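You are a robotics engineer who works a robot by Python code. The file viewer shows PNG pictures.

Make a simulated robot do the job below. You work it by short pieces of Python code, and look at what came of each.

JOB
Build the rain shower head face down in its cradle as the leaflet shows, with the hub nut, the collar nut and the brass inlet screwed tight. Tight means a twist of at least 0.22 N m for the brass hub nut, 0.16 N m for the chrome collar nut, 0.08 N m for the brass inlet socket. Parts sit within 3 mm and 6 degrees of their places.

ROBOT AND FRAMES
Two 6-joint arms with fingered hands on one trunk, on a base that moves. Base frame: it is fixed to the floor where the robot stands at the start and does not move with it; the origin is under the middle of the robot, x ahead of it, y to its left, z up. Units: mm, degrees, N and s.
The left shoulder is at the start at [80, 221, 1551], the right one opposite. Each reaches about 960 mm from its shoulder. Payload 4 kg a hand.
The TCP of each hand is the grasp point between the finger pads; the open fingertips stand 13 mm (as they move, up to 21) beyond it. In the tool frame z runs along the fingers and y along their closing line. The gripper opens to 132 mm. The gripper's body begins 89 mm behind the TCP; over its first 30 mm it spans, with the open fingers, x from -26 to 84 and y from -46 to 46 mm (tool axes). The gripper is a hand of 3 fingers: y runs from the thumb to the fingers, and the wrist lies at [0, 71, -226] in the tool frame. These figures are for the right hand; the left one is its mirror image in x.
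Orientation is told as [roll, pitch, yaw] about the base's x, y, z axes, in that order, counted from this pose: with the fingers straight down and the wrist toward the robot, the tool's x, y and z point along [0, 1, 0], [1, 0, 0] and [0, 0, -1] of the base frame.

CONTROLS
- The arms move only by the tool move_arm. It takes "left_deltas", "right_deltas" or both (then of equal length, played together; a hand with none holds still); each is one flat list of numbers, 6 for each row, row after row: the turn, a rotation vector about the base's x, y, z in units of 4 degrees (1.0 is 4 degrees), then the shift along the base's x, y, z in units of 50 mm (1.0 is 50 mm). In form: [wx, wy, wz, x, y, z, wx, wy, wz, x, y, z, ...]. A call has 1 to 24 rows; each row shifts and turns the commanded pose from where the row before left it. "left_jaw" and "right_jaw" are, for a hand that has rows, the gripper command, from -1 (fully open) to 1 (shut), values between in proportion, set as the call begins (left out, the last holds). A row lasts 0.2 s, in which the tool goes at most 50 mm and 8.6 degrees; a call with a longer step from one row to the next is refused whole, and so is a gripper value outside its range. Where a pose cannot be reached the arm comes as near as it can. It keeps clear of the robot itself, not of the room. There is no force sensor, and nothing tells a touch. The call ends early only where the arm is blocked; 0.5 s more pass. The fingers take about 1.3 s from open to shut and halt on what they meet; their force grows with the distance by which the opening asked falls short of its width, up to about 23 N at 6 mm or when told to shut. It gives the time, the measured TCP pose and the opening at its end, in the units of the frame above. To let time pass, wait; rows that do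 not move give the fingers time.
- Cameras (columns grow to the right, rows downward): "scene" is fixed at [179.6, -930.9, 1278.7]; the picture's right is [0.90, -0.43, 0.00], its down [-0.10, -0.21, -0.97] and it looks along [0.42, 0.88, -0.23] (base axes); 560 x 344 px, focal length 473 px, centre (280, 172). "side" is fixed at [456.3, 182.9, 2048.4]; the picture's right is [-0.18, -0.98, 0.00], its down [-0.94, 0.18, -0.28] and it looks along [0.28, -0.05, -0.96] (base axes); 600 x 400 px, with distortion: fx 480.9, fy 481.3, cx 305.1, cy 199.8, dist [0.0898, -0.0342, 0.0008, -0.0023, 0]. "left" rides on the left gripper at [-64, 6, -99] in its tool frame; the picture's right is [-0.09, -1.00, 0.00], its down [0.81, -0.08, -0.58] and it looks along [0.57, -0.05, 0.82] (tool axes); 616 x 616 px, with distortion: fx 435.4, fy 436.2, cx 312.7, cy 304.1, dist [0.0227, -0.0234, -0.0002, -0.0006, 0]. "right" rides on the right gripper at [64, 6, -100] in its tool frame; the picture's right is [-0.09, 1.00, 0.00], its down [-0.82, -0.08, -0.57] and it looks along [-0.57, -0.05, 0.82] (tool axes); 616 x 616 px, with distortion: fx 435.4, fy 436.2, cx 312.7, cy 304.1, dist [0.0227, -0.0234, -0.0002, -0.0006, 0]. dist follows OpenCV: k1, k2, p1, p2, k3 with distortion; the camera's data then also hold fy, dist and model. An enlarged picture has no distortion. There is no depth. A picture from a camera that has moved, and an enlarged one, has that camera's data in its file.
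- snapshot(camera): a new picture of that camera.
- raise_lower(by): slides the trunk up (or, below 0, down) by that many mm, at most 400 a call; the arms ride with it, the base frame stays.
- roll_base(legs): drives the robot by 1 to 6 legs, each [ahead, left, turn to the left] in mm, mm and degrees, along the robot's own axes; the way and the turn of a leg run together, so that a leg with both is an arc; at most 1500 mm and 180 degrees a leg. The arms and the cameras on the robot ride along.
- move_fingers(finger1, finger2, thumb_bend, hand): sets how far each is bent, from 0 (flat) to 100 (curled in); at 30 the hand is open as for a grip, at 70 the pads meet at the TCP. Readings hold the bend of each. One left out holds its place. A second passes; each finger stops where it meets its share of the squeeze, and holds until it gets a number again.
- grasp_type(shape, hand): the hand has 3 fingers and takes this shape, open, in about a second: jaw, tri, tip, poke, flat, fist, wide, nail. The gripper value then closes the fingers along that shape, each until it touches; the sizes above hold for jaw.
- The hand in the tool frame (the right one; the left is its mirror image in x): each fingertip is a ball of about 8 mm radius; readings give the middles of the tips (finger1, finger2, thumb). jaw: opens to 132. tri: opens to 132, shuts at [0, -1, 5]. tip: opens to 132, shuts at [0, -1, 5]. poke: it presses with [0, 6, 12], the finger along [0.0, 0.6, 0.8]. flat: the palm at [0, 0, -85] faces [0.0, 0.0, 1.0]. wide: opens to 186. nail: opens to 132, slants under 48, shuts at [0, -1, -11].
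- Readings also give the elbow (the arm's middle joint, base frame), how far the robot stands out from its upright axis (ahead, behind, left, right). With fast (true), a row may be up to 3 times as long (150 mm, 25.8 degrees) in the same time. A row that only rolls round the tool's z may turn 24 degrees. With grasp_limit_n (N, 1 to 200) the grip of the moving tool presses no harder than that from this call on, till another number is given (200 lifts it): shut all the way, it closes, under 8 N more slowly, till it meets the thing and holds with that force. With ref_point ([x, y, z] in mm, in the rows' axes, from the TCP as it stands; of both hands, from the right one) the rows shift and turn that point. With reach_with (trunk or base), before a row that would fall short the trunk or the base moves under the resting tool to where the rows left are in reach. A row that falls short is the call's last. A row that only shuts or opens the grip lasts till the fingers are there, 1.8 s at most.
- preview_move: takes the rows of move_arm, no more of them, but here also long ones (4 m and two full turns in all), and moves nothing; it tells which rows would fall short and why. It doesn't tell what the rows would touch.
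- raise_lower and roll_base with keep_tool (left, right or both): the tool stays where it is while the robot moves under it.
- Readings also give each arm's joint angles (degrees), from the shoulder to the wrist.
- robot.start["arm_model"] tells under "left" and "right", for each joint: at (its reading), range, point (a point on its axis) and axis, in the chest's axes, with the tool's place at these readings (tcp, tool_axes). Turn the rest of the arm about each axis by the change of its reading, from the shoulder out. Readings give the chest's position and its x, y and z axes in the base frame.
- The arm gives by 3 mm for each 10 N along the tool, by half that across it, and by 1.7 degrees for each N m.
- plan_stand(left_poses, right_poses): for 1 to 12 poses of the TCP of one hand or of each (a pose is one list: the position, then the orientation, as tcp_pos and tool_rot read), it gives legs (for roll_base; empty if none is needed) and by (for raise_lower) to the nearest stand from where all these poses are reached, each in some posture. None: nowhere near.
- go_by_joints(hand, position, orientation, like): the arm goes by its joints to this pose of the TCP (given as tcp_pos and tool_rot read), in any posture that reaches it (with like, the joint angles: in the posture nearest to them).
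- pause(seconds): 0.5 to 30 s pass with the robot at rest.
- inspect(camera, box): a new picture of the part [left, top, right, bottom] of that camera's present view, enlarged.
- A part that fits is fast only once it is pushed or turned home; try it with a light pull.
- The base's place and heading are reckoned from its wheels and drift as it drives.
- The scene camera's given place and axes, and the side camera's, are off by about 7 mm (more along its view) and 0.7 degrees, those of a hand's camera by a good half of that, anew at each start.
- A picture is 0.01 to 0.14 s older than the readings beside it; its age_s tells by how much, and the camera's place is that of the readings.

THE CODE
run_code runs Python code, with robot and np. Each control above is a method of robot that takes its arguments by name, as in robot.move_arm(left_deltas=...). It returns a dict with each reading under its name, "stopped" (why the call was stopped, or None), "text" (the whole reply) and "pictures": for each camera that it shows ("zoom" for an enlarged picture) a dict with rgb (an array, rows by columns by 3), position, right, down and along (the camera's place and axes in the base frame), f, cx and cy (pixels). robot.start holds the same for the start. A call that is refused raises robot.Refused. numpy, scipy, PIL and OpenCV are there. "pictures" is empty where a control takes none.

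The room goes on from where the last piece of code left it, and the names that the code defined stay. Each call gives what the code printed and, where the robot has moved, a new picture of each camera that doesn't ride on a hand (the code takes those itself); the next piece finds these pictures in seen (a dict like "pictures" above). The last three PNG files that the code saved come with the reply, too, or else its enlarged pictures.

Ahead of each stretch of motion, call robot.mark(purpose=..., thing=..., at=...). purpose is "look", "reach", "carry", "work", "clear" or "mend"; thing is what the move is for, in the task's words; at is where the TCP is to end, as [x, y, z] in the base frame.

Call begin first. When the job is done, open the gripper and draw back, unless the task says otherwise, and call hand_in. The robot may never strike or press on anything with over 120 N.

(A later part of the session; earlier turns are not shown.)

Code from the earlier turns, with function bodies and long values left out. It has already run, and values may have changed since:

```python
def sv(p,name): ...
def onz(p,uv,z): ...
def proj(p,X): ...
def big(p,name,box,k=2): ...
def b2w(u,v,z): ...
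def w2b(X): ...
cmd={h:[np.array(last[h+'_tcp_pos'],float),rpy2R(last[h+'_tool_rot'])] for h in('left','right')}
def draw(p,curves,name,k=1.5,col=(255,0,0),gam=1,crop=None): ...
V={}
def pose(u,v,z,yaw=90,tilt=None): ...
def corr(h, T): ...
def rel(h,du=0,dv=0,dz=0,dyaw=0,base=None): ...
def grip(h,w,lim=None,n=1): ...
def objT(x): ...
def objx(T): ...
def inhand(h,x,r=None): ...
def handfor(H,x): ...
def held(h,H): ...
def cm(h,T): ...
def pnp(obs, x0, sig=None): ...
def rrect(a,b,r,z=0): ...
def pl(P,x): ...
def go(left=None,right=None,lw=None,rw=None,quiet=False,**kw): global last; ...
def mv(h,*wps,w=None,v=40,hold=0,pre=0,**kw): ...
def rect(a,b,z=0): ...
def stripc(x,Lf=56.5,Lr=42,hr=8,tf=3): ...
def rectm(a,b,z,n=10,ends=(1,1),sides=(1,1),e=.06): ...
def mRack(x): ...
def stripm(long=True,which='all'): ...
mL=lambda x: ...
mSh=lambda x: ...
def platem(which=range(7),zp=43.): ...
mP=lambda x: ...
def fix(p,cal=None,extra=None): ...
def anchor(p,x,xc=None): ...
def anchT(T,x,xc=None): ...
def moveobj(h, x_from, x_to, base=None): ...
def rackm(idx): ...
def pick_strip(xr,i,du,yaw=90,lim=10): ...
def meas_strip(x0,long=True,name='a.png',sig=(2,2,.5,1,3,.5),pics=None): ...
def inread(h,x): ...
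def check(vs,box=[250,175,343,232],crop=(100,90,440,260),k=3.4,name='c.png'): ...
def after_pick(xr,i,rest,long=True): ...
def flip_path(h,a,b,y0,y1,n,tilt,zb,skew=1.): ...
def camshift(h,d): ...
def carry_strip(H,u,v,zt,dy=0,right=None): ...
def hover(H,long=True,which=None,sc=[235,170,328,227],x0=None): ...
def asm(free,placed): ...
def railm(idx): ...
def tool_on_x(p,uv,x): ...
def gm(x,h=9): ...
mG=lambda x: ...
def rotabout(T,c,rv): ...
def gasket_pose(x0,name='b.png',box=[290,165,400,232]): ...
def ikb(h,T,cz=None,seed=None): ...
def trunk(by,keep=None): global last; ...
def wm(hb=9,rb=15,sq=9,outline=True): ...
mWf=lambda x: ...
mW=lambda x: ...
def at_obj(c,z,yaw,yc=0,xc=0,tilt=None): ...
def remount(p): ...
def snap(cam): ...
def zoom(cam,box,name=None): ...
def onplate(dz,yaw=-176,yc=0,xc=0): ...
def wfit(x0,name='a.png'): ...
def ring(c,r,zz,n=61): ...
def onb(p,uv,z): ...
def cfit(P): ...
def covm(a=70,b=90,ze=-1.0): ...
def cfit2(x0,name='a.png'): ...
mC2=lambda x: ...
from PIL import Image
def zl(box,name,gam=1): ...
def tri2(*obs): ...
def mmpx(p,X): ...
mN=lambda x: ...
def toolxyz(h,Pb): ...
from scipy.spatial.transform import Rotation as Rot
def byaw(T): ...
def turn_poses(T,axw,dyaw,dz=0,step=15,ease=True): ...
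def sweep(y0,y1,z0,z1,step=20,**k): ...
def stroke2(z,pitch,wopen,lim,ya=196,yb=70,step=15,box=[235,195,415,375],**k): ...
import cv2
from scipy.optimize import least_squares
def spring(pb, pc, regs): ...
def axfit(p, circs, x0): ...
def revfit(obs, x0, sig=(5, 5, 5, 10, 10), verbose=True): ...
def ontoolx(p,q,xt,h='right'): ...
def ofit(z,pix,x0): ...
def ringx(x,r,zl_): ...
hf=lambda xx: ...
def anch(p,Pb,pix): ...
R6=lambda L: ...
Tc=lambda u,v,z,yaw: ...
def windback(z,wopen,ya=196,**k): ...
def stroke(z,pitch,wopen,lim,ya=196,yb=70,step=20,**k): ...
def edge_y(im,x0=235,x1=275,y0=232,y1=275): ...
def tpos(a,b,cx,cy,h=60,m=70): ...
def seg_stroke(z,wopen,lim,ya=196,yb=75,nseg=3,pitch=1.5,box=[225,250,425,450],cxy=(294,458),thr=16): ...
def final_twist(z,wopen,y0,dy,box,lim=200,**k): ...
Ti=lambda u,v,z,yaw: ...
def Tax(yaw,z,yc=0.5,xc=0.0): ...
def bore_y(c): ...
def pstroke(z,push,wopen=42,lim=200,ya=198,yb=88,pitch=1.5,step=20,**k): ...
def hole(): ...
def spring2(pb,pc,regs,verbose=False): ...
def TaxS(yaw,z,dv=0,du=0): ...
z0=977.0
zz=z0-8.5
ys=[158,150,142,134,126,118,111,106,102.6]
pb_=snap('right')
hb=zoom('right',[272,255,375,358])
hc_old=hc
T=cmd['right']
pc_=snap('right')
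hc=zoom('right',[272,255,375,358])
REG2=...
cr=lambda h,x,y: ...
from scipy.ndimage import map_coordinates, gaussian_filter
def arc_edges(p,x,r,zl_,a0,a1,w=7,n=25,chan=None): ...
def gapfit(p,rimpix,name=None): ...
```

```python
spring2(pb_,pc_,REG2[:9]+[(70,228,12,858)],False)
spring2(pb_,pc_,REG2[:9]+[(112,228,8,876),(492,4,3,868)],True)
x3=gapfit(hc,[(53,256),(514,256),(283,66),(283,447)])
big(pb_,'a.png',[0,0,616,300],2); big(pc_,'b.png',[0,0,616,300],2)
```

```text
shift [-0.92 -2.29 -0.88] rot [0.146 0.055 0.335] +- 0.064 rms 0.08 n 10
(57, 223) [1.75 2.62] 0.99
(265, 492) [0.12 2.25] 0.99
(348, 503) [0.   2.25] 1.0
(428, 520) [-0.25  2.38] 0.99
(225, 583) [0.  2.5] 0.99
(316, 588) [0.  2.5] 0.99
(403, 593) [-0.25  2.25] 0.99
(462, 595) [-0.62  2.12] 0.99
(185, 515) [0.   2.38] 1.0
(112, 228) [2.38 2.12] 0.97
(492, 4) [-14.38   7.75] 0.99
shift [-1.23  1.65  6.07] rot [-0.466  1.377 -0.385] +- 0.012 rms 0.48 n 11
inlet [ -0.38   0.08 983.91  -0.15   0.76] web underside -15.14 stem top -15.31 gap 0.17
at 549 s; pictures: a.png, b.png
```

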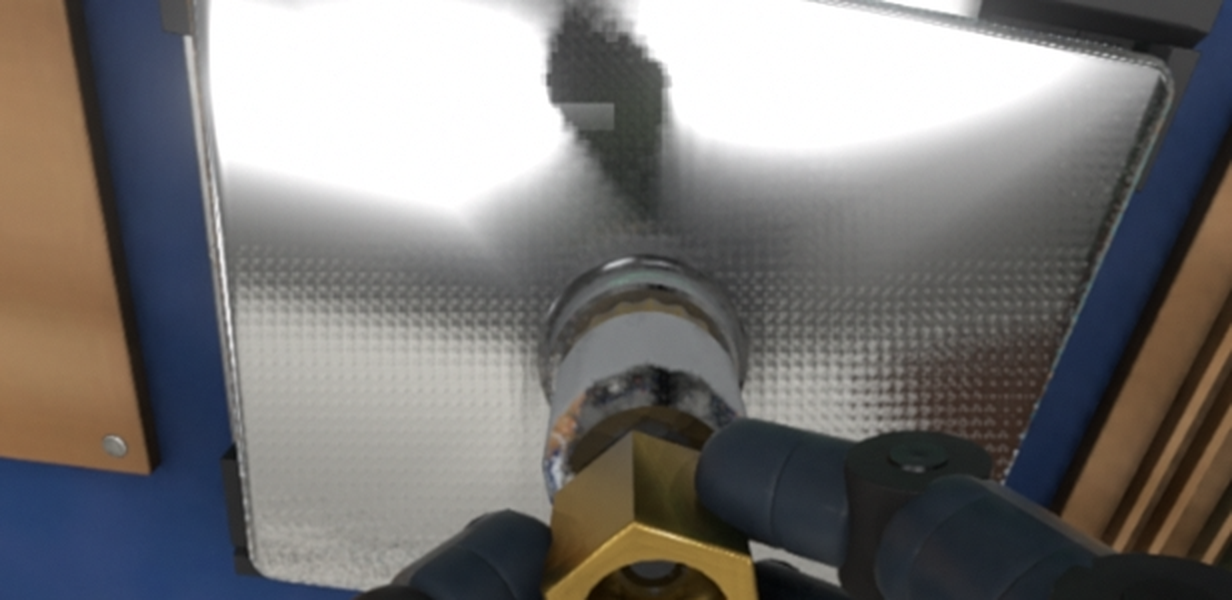

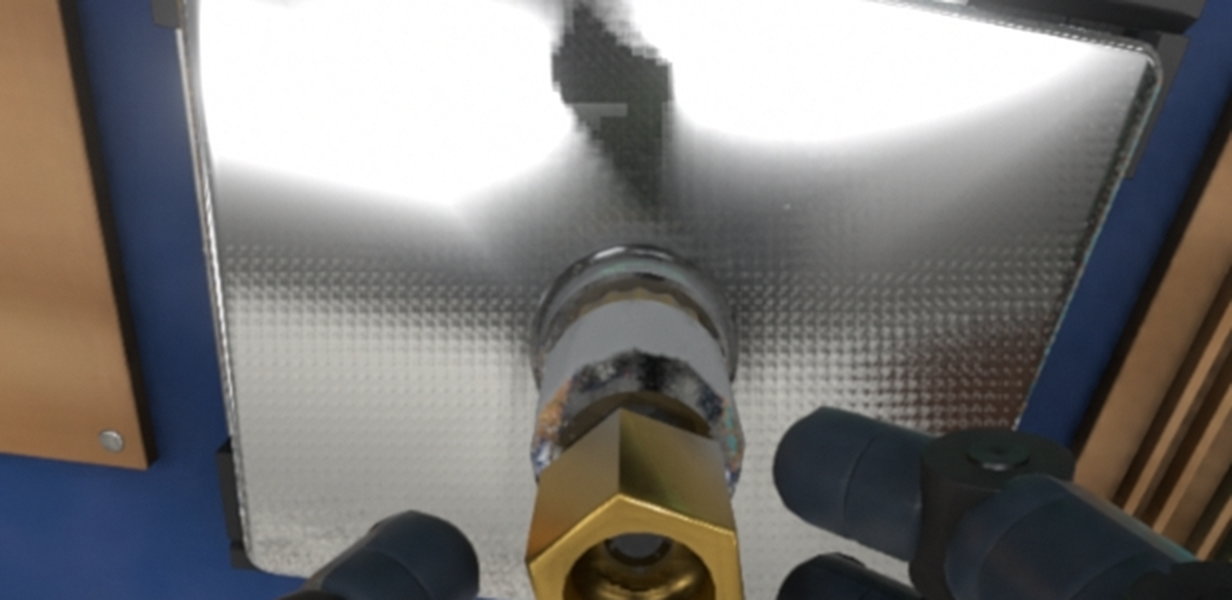

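```python
spring2(pb_,pc_,REG2[:9]+[(70,228,12,858),(77,10,6,872),(594,19,5,876),(566,87,4,876)],True)
spring2(pb_,pc_,REG2[:9]+[(70,228,12,858),(77,10,6,872),(594,19,5,876),(316,135,14,893)],True)
```

```text
(57, 223) [1.75 2.62] 0.99
(265, 492) [0.12 2.25] 0.99
(348, 503) [0.   2.25] 1.0
(428, 520) [-0.25  2.38] 0.99
(225, 583) [0.  2.5] 0.99
(316, 588) [0.  2.5] 0.99
(403, 593) [-0.25  2.25] 0.99
(462, 595) [-0.62  2.12] 0.99
(185, 515) [0.   2.38] 1.0
(70, 228) [1.75 2.62] 1.0
(77, 10) [4.5  3.12] 0.97
(594, 19) [5.25 7.12] 0.99
(566, 87) [5.38 6.12] 0.97
shift [-0.75 -2.63 -1.55] rot [ 0.189 -0.065  0.395] +- 0.009 rms 0.21 n 13
(57, 223) [1.75 2.62] 0.99
(265, 492) [0.12 2.25] 0.99
(348, 503) [0.   2.25] 1.0
(428, 520) [-0.25  2.38] 0.99
(225, 583) [0.  2.5] 0.99
(316, 588) [0.  2.5] 0.99
(403, 593) [-0.25  2.25] 0.99
(462, 595) [-0.62  2.12] 0.99
(185, 515) [0.   2.38] 1.0
(70, 228) [1.75 2.62] 1.0
(77, 10) [4.5  3.12] 0.97
(594, 19) [5.25 7.12] 0.99
(316, 135) [4.5 5.5] 0.97
shift [-0.88 -2.52 -1.47] rot [ 0.165 -0.068  0.38 ] +- 0.008 rms 0.13 n 13
at 549 s; pictures: none, as the robot has not moved
```

```python
np.set_printoptions(precision=1,suppress=True)
last=robot.grasp_type(shape='nail',hand='right')
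robot.mark(purpose='reach',thing='green restrictor',at=list(map(float,b2w(-32.6,-168.5,857))))
mv('right',cm('right',pose(0,-3,995,106)),cm('right',pose(-10,-60,998,122)),cm('right',pose(-30,-155,935,150)),cm('right',pose(-32.6,-168.5,879,160)),w=32,v=42)
p=snap('right'); V['r38']=p; sv(p,'a.png')
z=zoom('right',[260,200,375,315],'b.png'); V['r38z']=z
z2=zl([160,470,283,593],'c.png'); V['l45z']=z2
```

```text
t=551.8 right bench [ -31.3 -169.7  880.1] rpy [-0.3, 0.0, 160.25] w 32.1 cmd-meas [-1.3 -0.2 -1.3] [-0.28, 0.1, -0.25] stop None
   tips [[11.8, 24.2, -10.7], [-11.8, 23.6, -10.9], [-0.2, -24.9, -12.0]] q [-4.7, -14.6, 0.0, 93.2, -23.0, -43.6, -143.2] chest [336.4, 101.3, 1582.3]
at 552 s; pictures: scene, side, a.png, b.png, c.png
```

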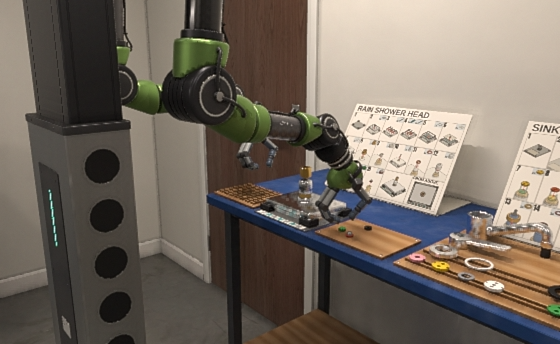

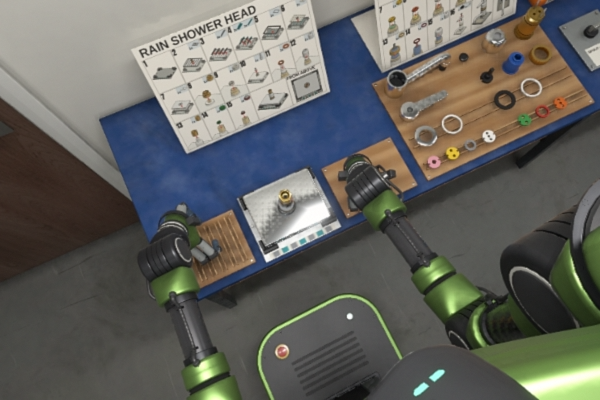

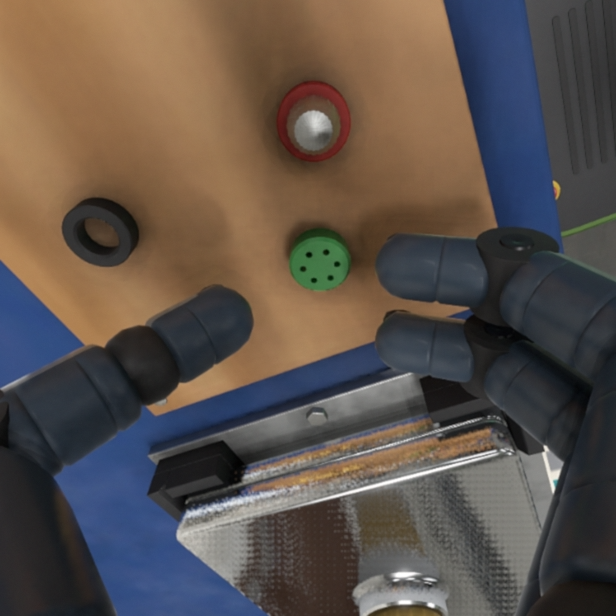

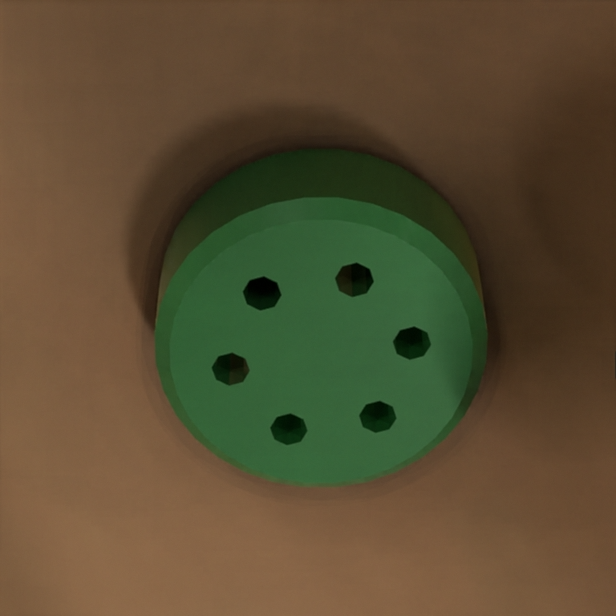

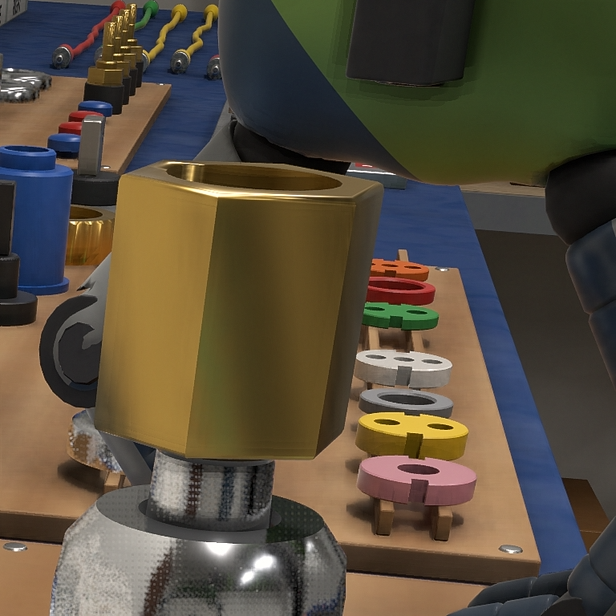

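```python
np.set_printoptions(precision=2,suppress=True)
z=V['r38z']
for zz in (865,866,867): print(zz,cfit([onb(z,q,zz-0.8) for q in [(155,341),(487,341),(321,197),(321,485)]]),cfit([onb(z,q,zz) for q in [(170,352),(472,352),(321,219)]]),cfit([onb(z,q,zz) for q in [(262,293),(354,279),(412,343),(378,416),(289,429),(230,369)]]))
axfit(z,[([(155,341),(487,341),(321,197),(321,485)],9.6,865),([(170,352),(472,352),(321,219)],8.7,866),([(321,148),(200,204),(440,204)],9.6,859)],[-32,-168])
zr=zoom('right',[260,65,370,175],'a.png'); V['r38r']=zr
```

```text
865 [ -31.1  -167.59    9.66    0.  ] [ -31.08 -167.56    8.75    0.  ] [ -31.04 -167.49    5.35    0.02]
866 [ -31.34 -168.13    9.58    0.  ] [ -31.32 -168.1     8.67    0.  ] [ -31.28 -168.03    5.3     0.02]
867 [ -31.57 -168.67    9.5     0.  ] [ -31.55 -168.64    8.6     0.  ] [ -31.51 -168.57    5.26    0.02]
axis [ -31.27 -167.99] (r,z) [[9.6, 864.94], [8.69, 865.81], [8.8, 857.04]] maxres 0.02
at 552 s; pictures: a.png
```

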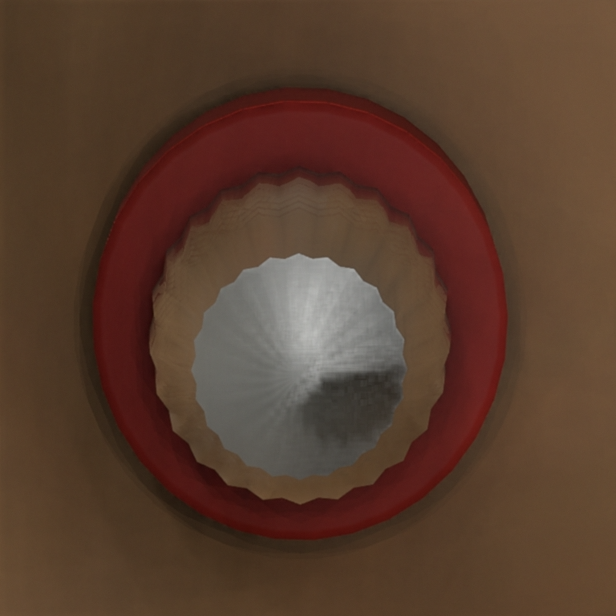

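```python
mv('right',corr('right',at_obj((-31.4,-168.2),866,160,yc=1.5)),corr('right',at_obj((-31.4,-168.2),856.8,160,yc=1.5)),v=9)
GB=[255,235,385,365]
z0_=zoom('right',GB)
grip('right',0,6,n=5)
z=zoom('right',GB)
robot.mark(purpose='carry',thing='green restrictor',at=list(map(float,b2w(0,0,981))))
mv('right',rel('right',0,0,6),rel('right',0,0,24),v=8)
z2=zoom('right',GB); V['r39z']=z2
Image.fromarray(np.hstack([z0_['rgb'],z['rgb'],z2['rgb']])).save('a.png')
c=zoom('scene',[320,205,365,235],'c.png')
```

```text
t=553.2 right bench [ -30.6  -168.41  856.9 ] rpy [0.2, -0.1, 160.35] w 32.1 cmd-meas [-0.69 -0.54 -1.4 ] [-0.13, -0.06, -0.6] stop None
   tips [[11.8, 24.2, -10.7], [-11.8, 23.6, -10.9], [-0.2, -24.9, -12.0]] q [-5.2, -12.9, 0.0, 87.7, -25.5, -40.6, -140.1] chest [336.2, 101.3, 1582.4]
t=555.2 right bench [ -30.8  -168.35  856.7 ] rpy [0.2, -0.2, 160.35] w 10.7 cmd-meas [-0.5  -0.59 -1.2 ] [-0.16, -0.16, -0.6] stop None
   tips [[11.8, 11.3, -11.6], [-11.9, 13.1, -10.3], [0.1, -15.8, -12.9]] q [-5.2, -12.9, 0.0, 87.7, -25.4, -40.7, -140.2] chest [336.3, 101.4, 1582.3]
t=556.6 right bench [ -30.04 -168.25  879.3 ] rpy [0.2, -0.1, 160.35] w 10.2 cmd-meas [-1.26 -0.69  0.2 ] [-0.13, -0.06, -0.6] stop None
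   tips [[11.8, 11.3, -11.6], [-11.8, 13.1, -10.3], [0.1, -15.8, -12.9]] q [-5.0, -14.2, 0.0, 93.0, -23.6, -44.3, -142.8] chest [336.5, 101.3, 1582.3]
at 557 s; pictures: scene, side, a.png, c.png
```

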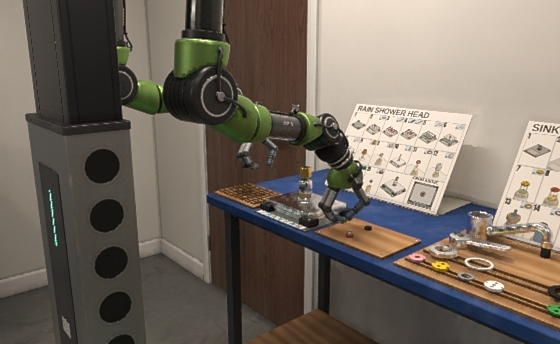

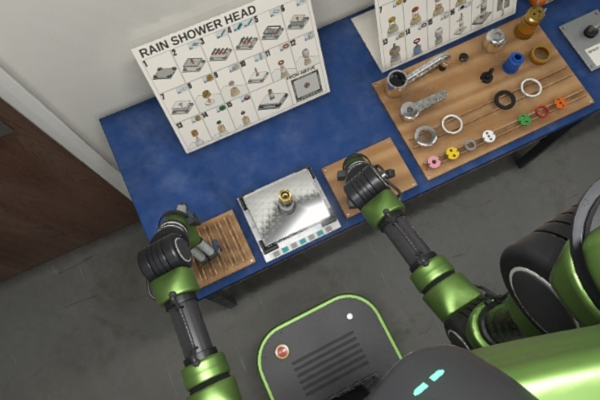

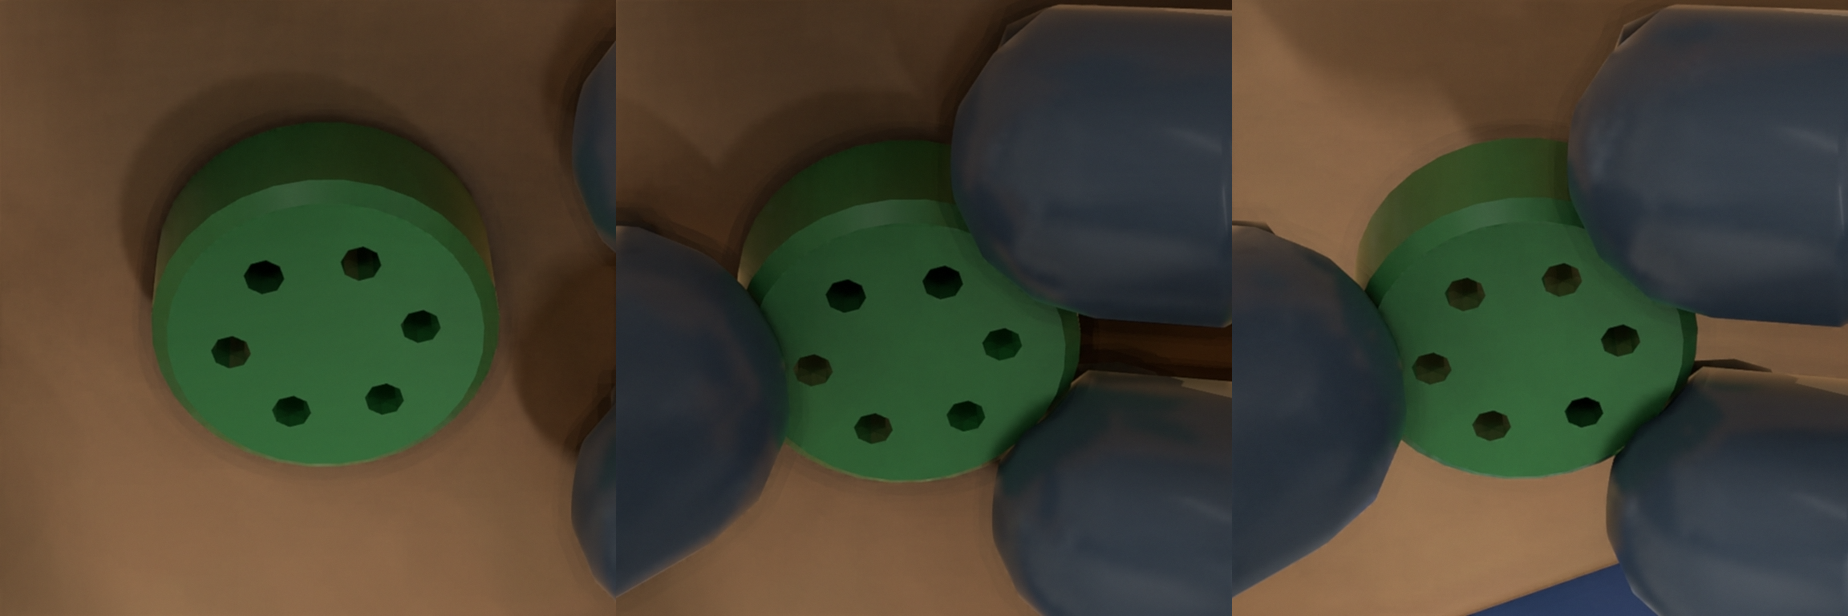

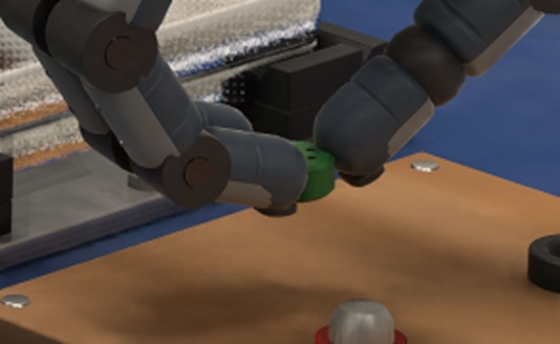

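```python
z=V['r39z']
GH=[(233,294),(329,279),(388,340),(352,411),(259,425),(199,368)]
xg=revfit([(z,'c',5.3,0,GH),(z,'c',9.6,-0.9,[(300,197),(464,335),(310,477)]),(z,'c',9.6,-6.7,[(300,138),(160,196)])],[-31,-168,889,0,0],sig=(5,5,3,10,10))
HG=inhand('right',[xg[0],xg[1],xg[2],0,xg[3],xg[4]]); print(HG[0],np.degrees(HG[1][:2,2]))
hf=lambda xx: cm('right',handfor(HG,xx))
mv('right',hf([-30,-160,935,2,0,0]),hf([-20,-95,992,10,0,0]),hf([-3,-18,1003,18,0,0]),hf([0,0,995,20,0,0]),v=36)
z=zoom('right',[245,200,395,350],'a.png'); V['r40z']=z
c=zoom('scene',[294,156,318,176],'c.png'); V['sc24']=c
z2=zl([160,500,263,603],'b.png'); V['l46z']=z2
```

```text
rev [ -29.67 -168.08  889.4    -1.54   -2.01] res [-0.07 -0.03 -0.04 -0.02  0.   -0.02 -0.02 -0.08  0.04  0.2  -0.1 ]
[ -0.26  -0.27 -10.11] [-0.58  2.51]
t=558.9 right bench [  0.54   0.24 985.9 ] rpy [-0.8, -2.8, -179.25] w 10.2 cmd-meas [-1.24 -1.81 -1.19] [-0.22, -0.29, -0.37] stop None
   tips [[11.8, 11.3, -11.6], [-12.3, 12.9, -11.5], [0.4, -14.7, -12.0]] q [-27.8, -4.9, 0.0, 102.7, -17.5, -64.6, -149.2] chest [336.6, 101.6, 1582.3]
at 559 s; pictures: scene, side, a.png, c.png, b.png
```

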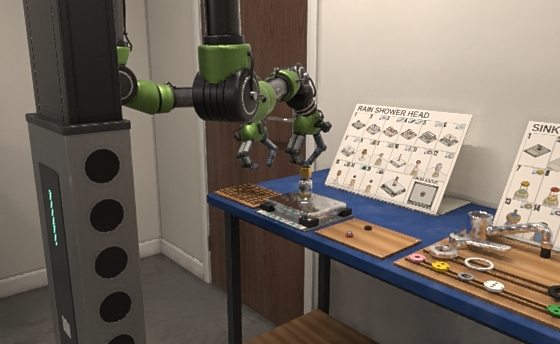

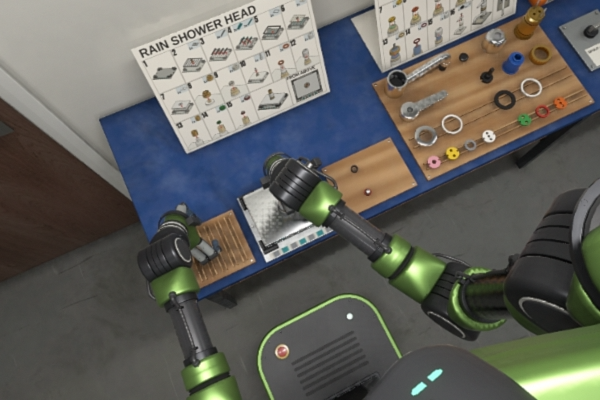

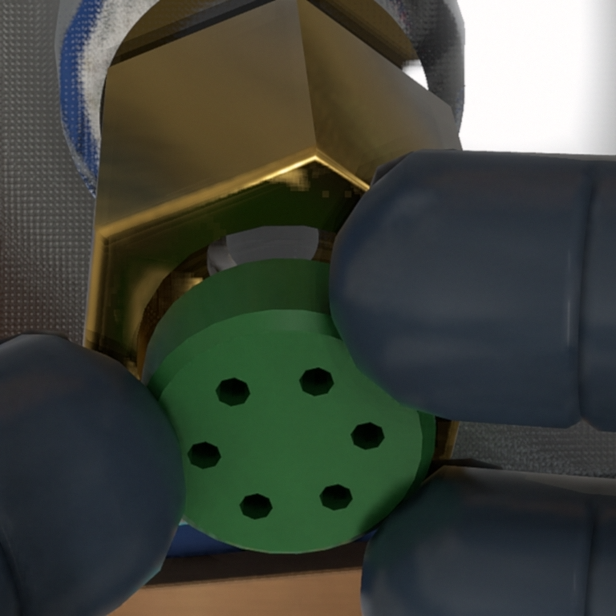

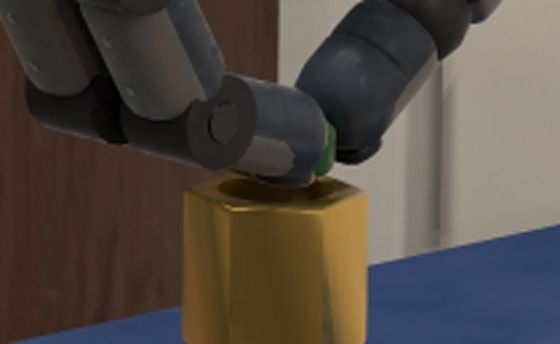

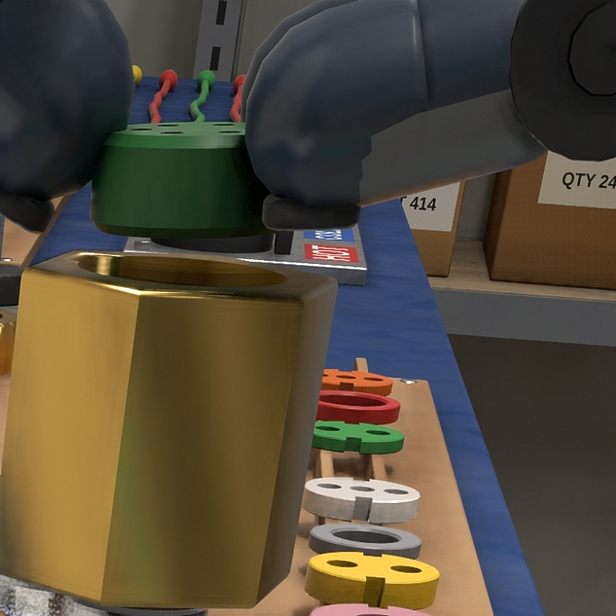

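```python
def shiftcam(p,d):
    pf=dict(fix(p)); pf['position']=np.array(pf['position'],float)+np.array(b2w(d[0],d[1],d[2]))-np.array(b2w(0,0,0)); pf['_fixed']=True; return pf
z=V['r40z']
xi=revfit([(z,'c',10.05,0,[(275,226),(165,281),(138,350),(330,232)]),(z,'c',15.6,0,[(316,152),(97,233)])],[0,0,983.6,0,0],sig=(5,5,1,0.3,0.3))
pr_=shiftcam(z,np.array([0,0,983.6])-xi[:3])
pl_=anch(V['l46z'],(0,0,983.6),R6([(181,268)])[0]); ps_=anch(V['sc24'],(0,0,983.6),(276,188))
obs=[(pr_,'c',5.3,0,[(233,391),(316,381),(367,435),(336,497),(256,506),(205,454)]),(pr_,'c',9.6,-0.9,[(285,309),(436,430),(290,552)]),(pr_,'c',9.6,-6.5,[(283,259),(170,308)]),
 (pl_,'y',9.6,-3,R6([(93,190)])),(ps_,'y',9.6,-3,[(335,148)]),(pl_,'c',8.7,0,R6([(110,133),(180,137),(240,135),(190,123)])),(pl_,'c',9.6,-0.9,R6([(180,149),(120,147),(240,147)]))]
xg=revfit(obs,[0,0,995,0,5],sig=(5,5,3,15,15))
draw(pl_,[ringx(xg,8.7,0),ringx(xg,9.6,-0.9),ringx(xg,9.6,-6.5),ring((0,0),10.05,983.6)],'b.png',k=1.5,col=(255,0,0))
draw(pr_,[ringx(xg,5.3,0),ringx(xg,9.6,-0.9),ringx(xg,9.6,-6.5),ring((0,0),10.05,983.6)],'a.png',k=1.2,col=(255,0,0))
```

```text
rev [  1.58   1.01 983.83   0.     0.05] res [ 0.03 -0.08 -0.04 -0.03 -0.03  0.11]
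rev [  0.25  -0.5  994.83   0.46   4.49] res [-0.06 -0.08 -0.11  0.03  0.19  0.03 -0.03 -0.03  0.11  0.24  0.25 -0.18  0.02 -0.21  0.54  0.07 -0.08  0.01 -0.38 -0.44]
at 559 s; pictures: b.png, a.png
```

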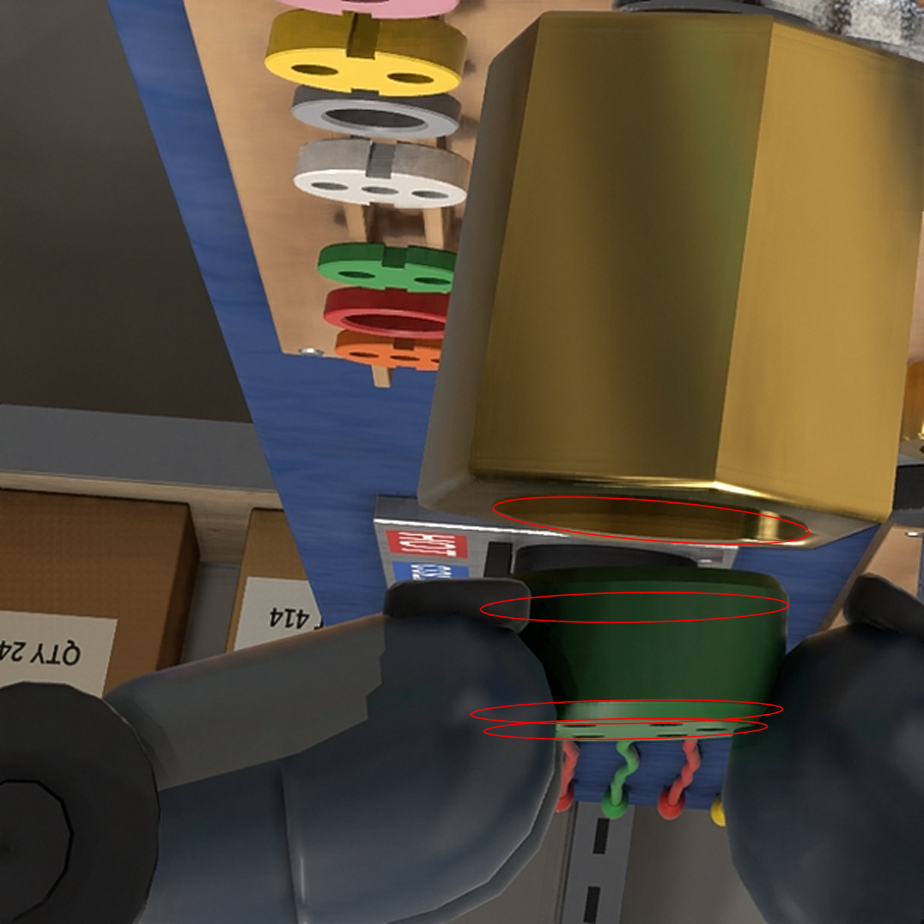

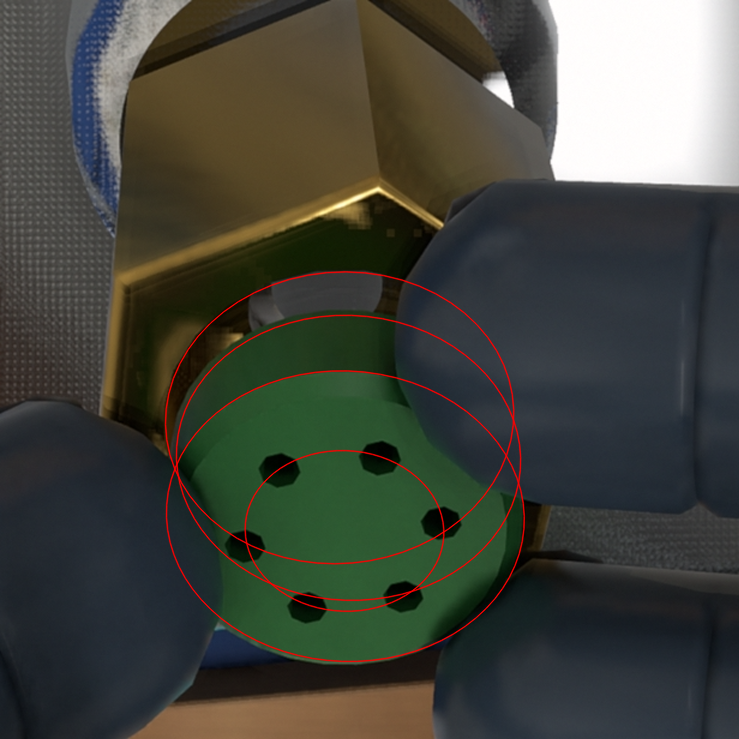

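```python
xg6=np.array([xg[0],xg[1],xg[2],0,0.4,5.3])
T=moveobj('right',xg6,[0,0,992.4,0,0,0.3])
mv('right',T,v=3)
z=zoom('right',[245,200,395,350],'a.png'); V['r41z']=z
c=zoom('scene',[294,156,318,176],'c.png'); V['sc25']=c
z2=zl([160,500,263,603],'b.png'); V['l47z']=z2
```

```text
t=559.9 right bench [  2.3   -0.15 984.  ] rpy [-0.3, 2.4, -179.35] w 10.1 cmd-meas [-2.36 -0.99 -1.75] [-0.15, -0.08, -0.29] stop None
   tips [[11.8, 11.3, -11.6], [-12.3, 12.9, -11.5], [-0.2, -14.7, -11.4]] q [-29.7, -7.2, 0.0, 103.6, -22.5, -59.8, -145.4] chest [336.2, 101.6, 1582.3]
at 560 s; pictures: scene, side, a.png, c.png, b.png
```

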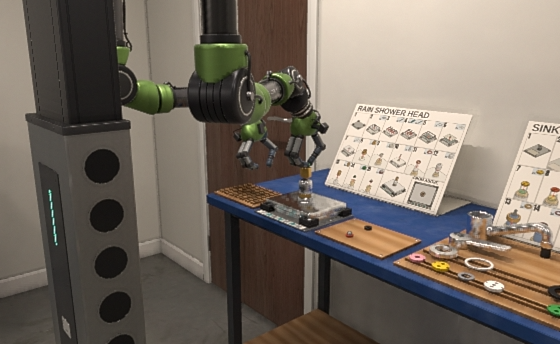

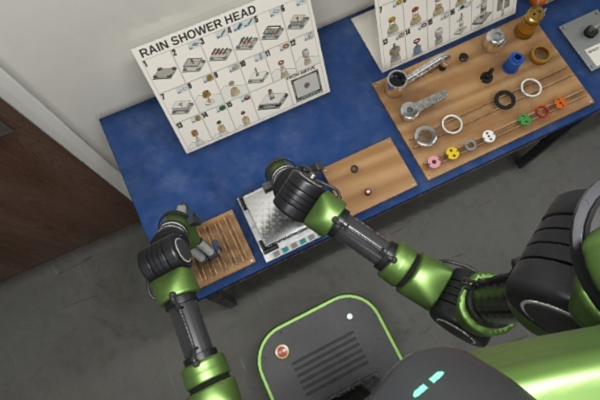

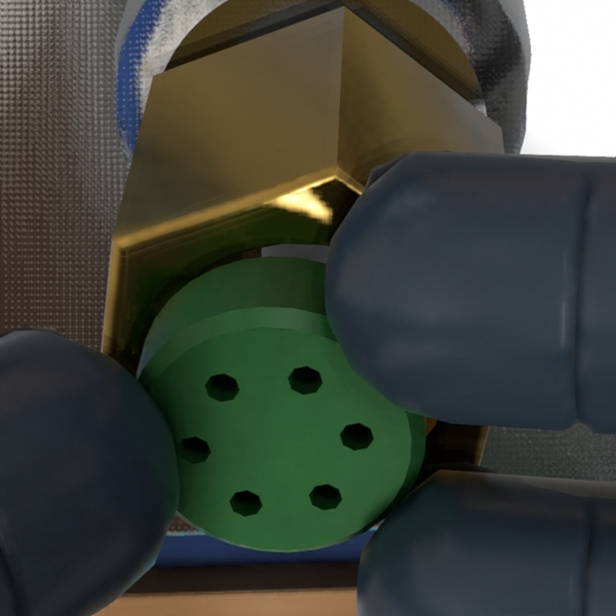

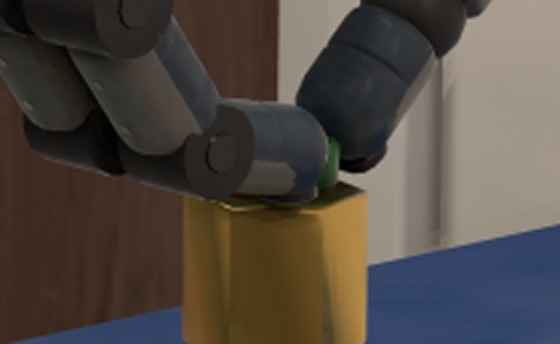

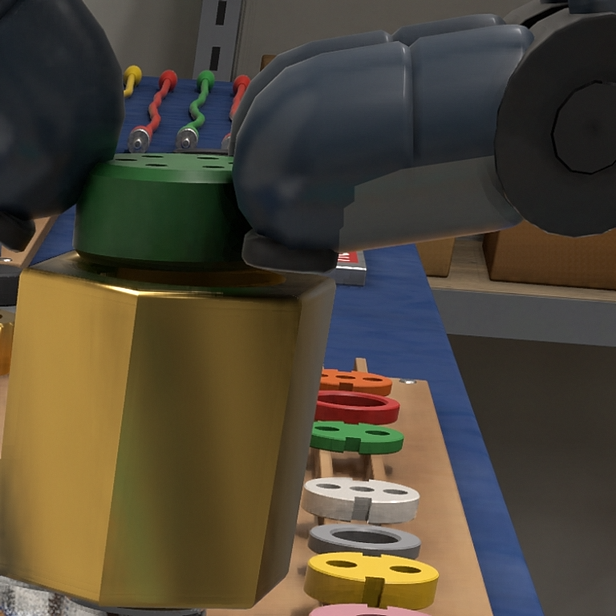

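```python
mv('right',rel('right',-0.6,-0.3,-1.6),v=1.2)
z=zoom('right',[245,200,395,350],'a.png')
c=zoom('scene',[294,156,318,176],'c.png')
z2=zl([160,500,263,603],'b.png')
```

```text
t=560.6 right bench [  0.44  -0.14 981.1 ] rpy [-0.1, 2.4, -179.25] w 10.3 cmd-meas [-1.09 -1.3  -0.45] [0.05, -0.08, -0.38] stop None
   tips [[11.8, 11.3, -11.6], [-12.3, 12.9, -11.5], [0.3, -15.5, -12.6]] q [-29.7, -7.4, 0.0, 103.5, -22.7, -59.4, -145.2] chest [336.5, 101.7, 1582.3]
at 561 s; pictures: scene, side, a.png, c.png, b.png
```

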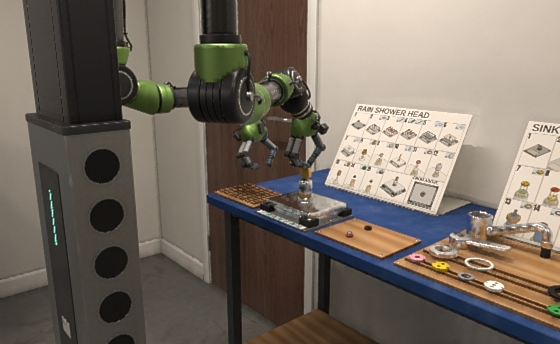

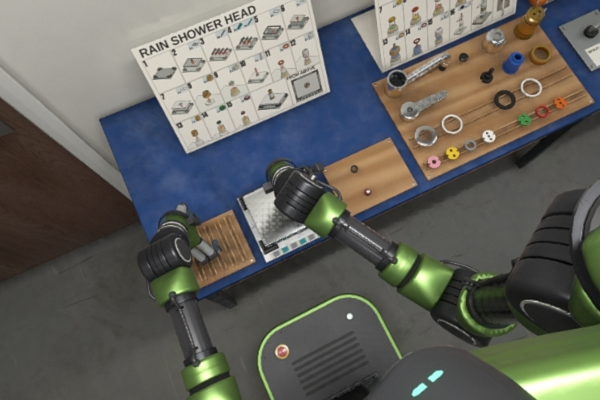

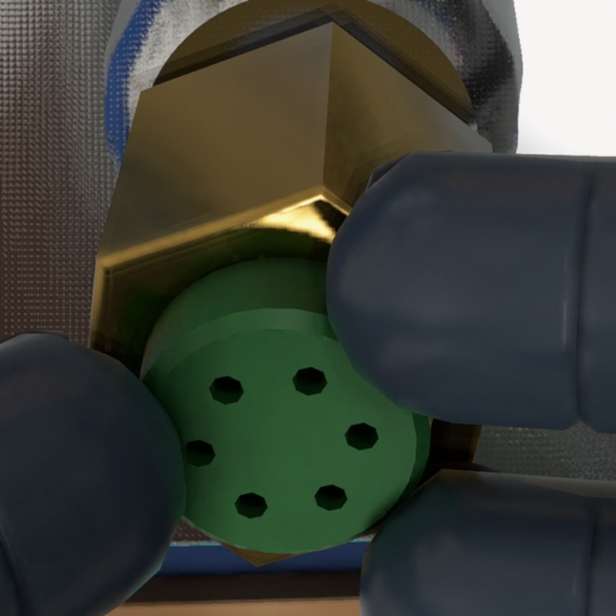

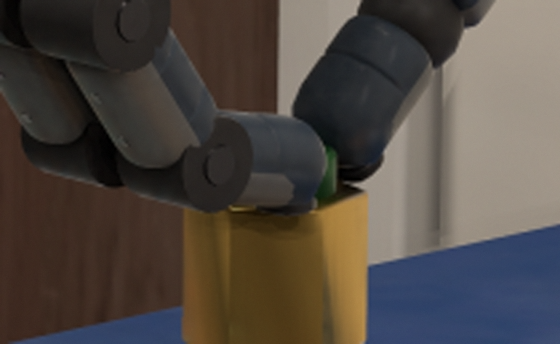

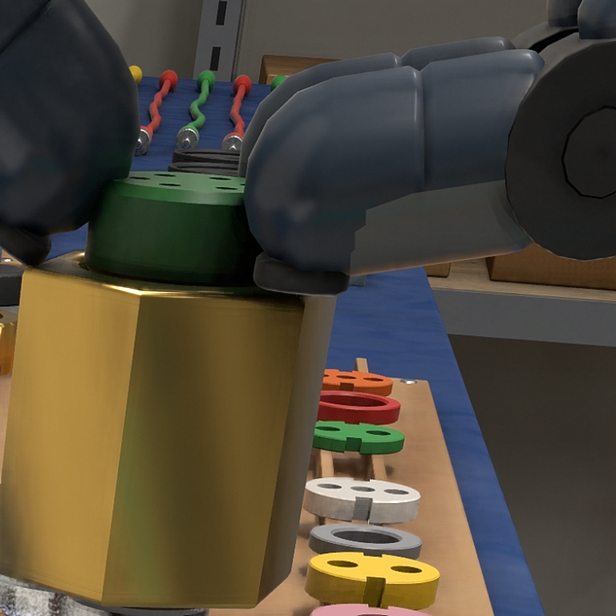

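```python
robot.mark(purpose='clear',thing='green restrictor',at=list(map(float,b2w(0,0,995))))
T=cmd['right']; go(right=[T,rel('right',0,0,1.5)],rw=32)
z=zoom('right',[245,200,395,350],'a.png'); V['r42z']=z
c=zoom('scene',[294,156,318,176],'c.png')
z2=zl([160,500,263,603],'b.png')
```

```text
t=562.2 right bench [  2.04   0.03 981.7 ] rpy [-0.1, 2.4, -179.25] w 31.7 cmd-meas [-2.7  -1.47  0.45] [0.05, -0.08, -0.38] stop None
   tips [[12.0, 24.4, -11.2], [-12.2, 23.4, -11.5], [-0.5, -25.8, -12.5]] q [-29.6, -7.5, 0.0, 103.7, -22.6, -59.6, -145.4] chest [336.6, 101.7, 1582.3]
at 562 s; pictures: scene, side, a.png, c.png, b.png
```

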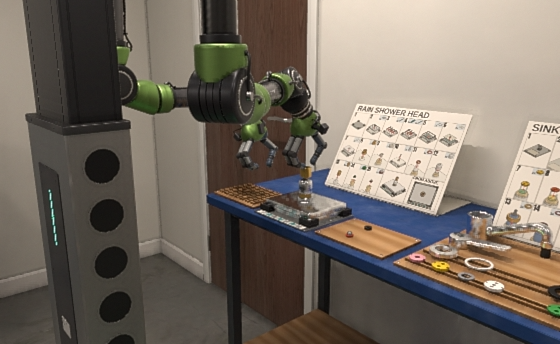

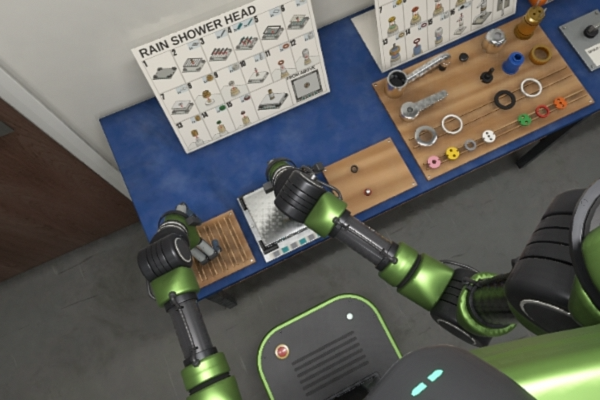

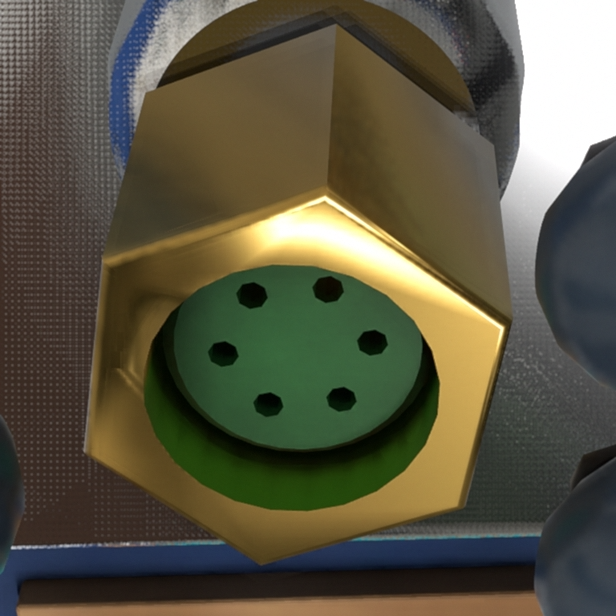

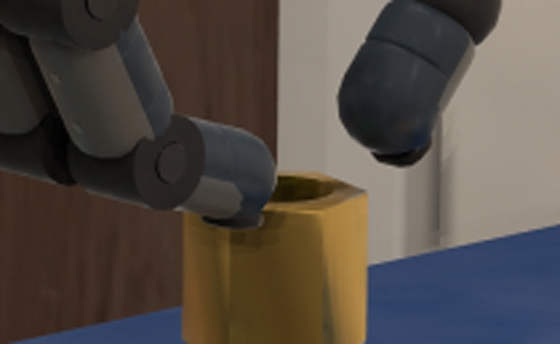

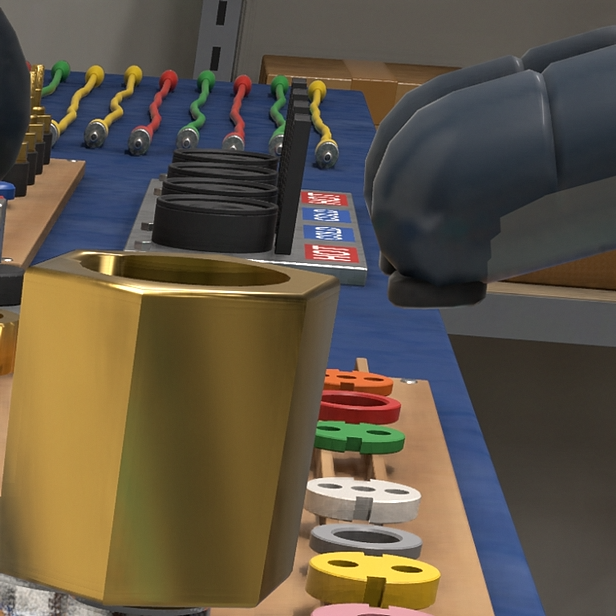

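```python
z=V['r42z']
axfit(z,[([(144,385),(439,387),(292,265),(292,510)],10.05,983.6),([(252,295),(328,289),(372,342),(342,399),(268,404),(223,353)],5.3,979)],[0,0])
zr=V['r38r']
for zz in (862,863,864): print(zz,cfit([onb(zr,q,zz) for q in [(93,320),(507,320),(300,100),(300,539)]]))
robot.mark(purpose='reach',thing='red filter washer',at=list(map(float,b2w(-47,-205.8,855))))
mv('right',cm('right',pose(0,-3,994,180,tilt=[0,-1,0])),cm('right',pose(-14,-70,996,174)),cm('right',pose(-44,-190,935,161)),cm('right',pose(-46.8,-205.6,882,158)),w=32,v=42)
p=snap('right'); V['r43']=p
z=zoom('right',[260,195,375,310],'b.png'); V['r43z']=z
c=zoom('scene',[335,222,365,244],'c.png'); V['sc26']=c
```

```text
axis [2.5  1.82] (r,z) [[10.05, 983.16], [5.32, 977.46]] maxres 0.14
862 [ -46.4  -205.63    9.66    0.03]
863 [ -46.51 -205.84    9.58    0.03]
864 [ -46.61 -206.05    9.5     0.03]
t=564.3 right bench [ -45.67 -206.97  883.5 ] rpy [-0.2, -0.1, 158.45] w 31.9 cmd-meas [-1.11 -0.03 -1.7 ] [-0.22, -0.02, -0.45] stop None
   tips [[12.0, 24.4, -11.2], [-12.2, 23.4, -11.5], [-0.5, -25.8, -12.5]] q [3.1, -16.7, 0.0, 95.4, -18.1, -41.8, -151.3] chest [336.3, 101.2, 1582.3]
at 564 s; pictures: scene, side, b.png, c.png
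```

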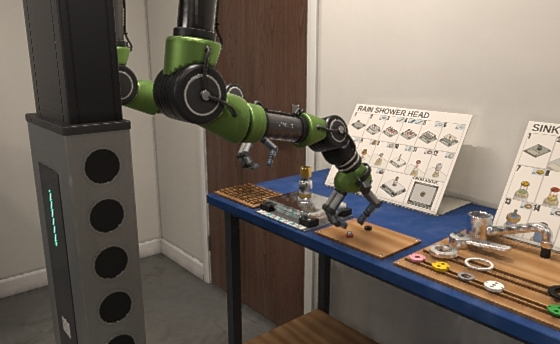

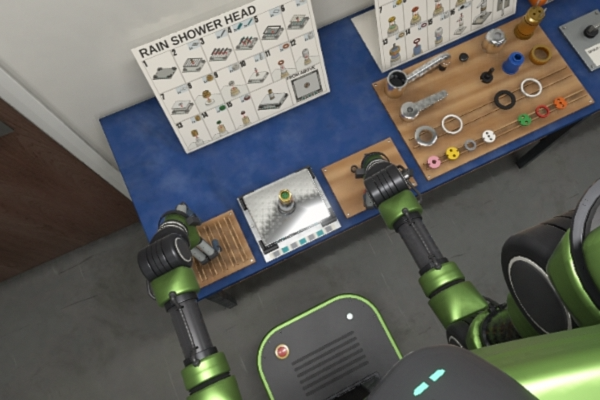

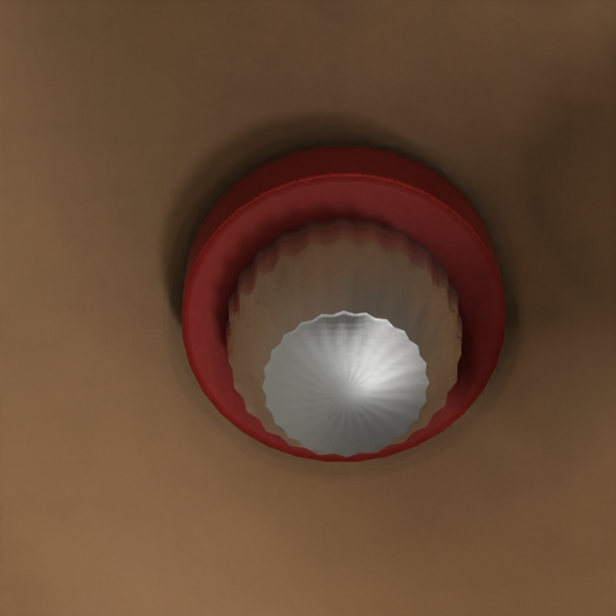

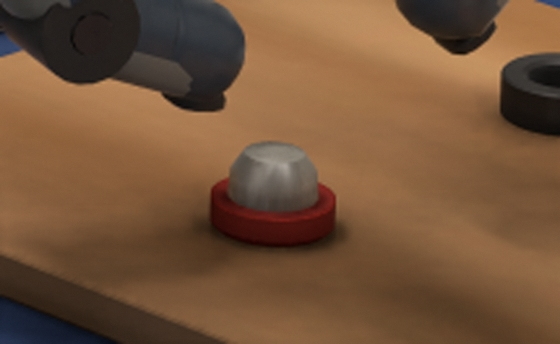

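```python
z=V['r43z']
for zz in (862,863,864): print(zz,cfit([onb(z,q,zz) for q in [(182,318),(507,318),(344,173),(344,462)]]))
cc=cfit([onb(z,q,863) for q in [(182,318),(507,318),(344,173),(344,462)]])
mv('right',corr('right',at_obj((cc[0],cc[1]),868,158,yc=1.0)),corr('right',at_obj((cc[0],cc[1]),856.0,158,yc=1.0)),v=9)
z0_=zoom('right',GB)
grip('right',0,6,n=5)
z=zoom('right',GB)
robot.mark(purpose='carry',thing='red filter washer',at=list(map(float,b2w(0,0,981))))
mv('right',rel('right',0,0,6),rel('right',0,0,24),v=8)
z2=zoom('right',GB); V['r44z']=z2
Image.fromarray(np.hstack([z0_['rgb'],z['rgb'],z2['rgb']])).save('a.png')
c=zoom('scene',[327,210,372,240],'c.png')
```

```text
862 [ -46.88 -204.47    9.81    0.05]
863 [ -47.1  -204.98    9.73    0.05]
864 [ -47.33 -205.49    9.65    0.05]
t=565.7 right bench [ -46.34 -204.19  855.8 ] rpy [-0.1, 0.1, 157.95] w 31.9 cmd-meas [-0.94 -1.2  -1.5 ] [-0.28, 0.11, -0.4] stop None
   tips [[12.0, 24.4, -11.2], [-12.2, 23.4, -11.5], [-0.5, -25.8, -12.5]] q [2.4, -15.4, 0.0, 89.7, -21.1, -37.8, -147.2] chest [336.3, 101.2, 1582.4]
t=567.8 right bench [ -46.6  -204.01  855.9 ] rpy [-0.1, 0.0, 157.95] w 8.2 cmd-meas [-0.68 -1.38 -1.6 ] [-0.32, 0.02, -0.4] stop None
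   tips [[11.8, 12.0, -11.1], [-12.9, 11.7, -11.0], [-0.1, -12.9, -11.9]] q [2.5, -15.4, 0.0, 89.7, -21.1, -37.9, -147.3] chest [336.1, 101.3, 1582.3]
t=569.2 right bench [ -45.94 -205.34  879.6 ] rpy [-0.1, 0.0, 157.95] w 7.5 cmd-meas [-1.35 -0.05 -1.3 ] [-0.32, 0.02, -0.4] stop None
   tips [[11.6, 11.9, -9.5], [-11.3, 12.0, -10.2], [-0.1, -12.9, -11.9]] q [2.4, -16.6, 0.0, 94.7, -19.6, -41.5, -149.2] chest [336.4, 101.2, 1582.3]
at 569 s; pictures: scene, side, a.png, c.png
```

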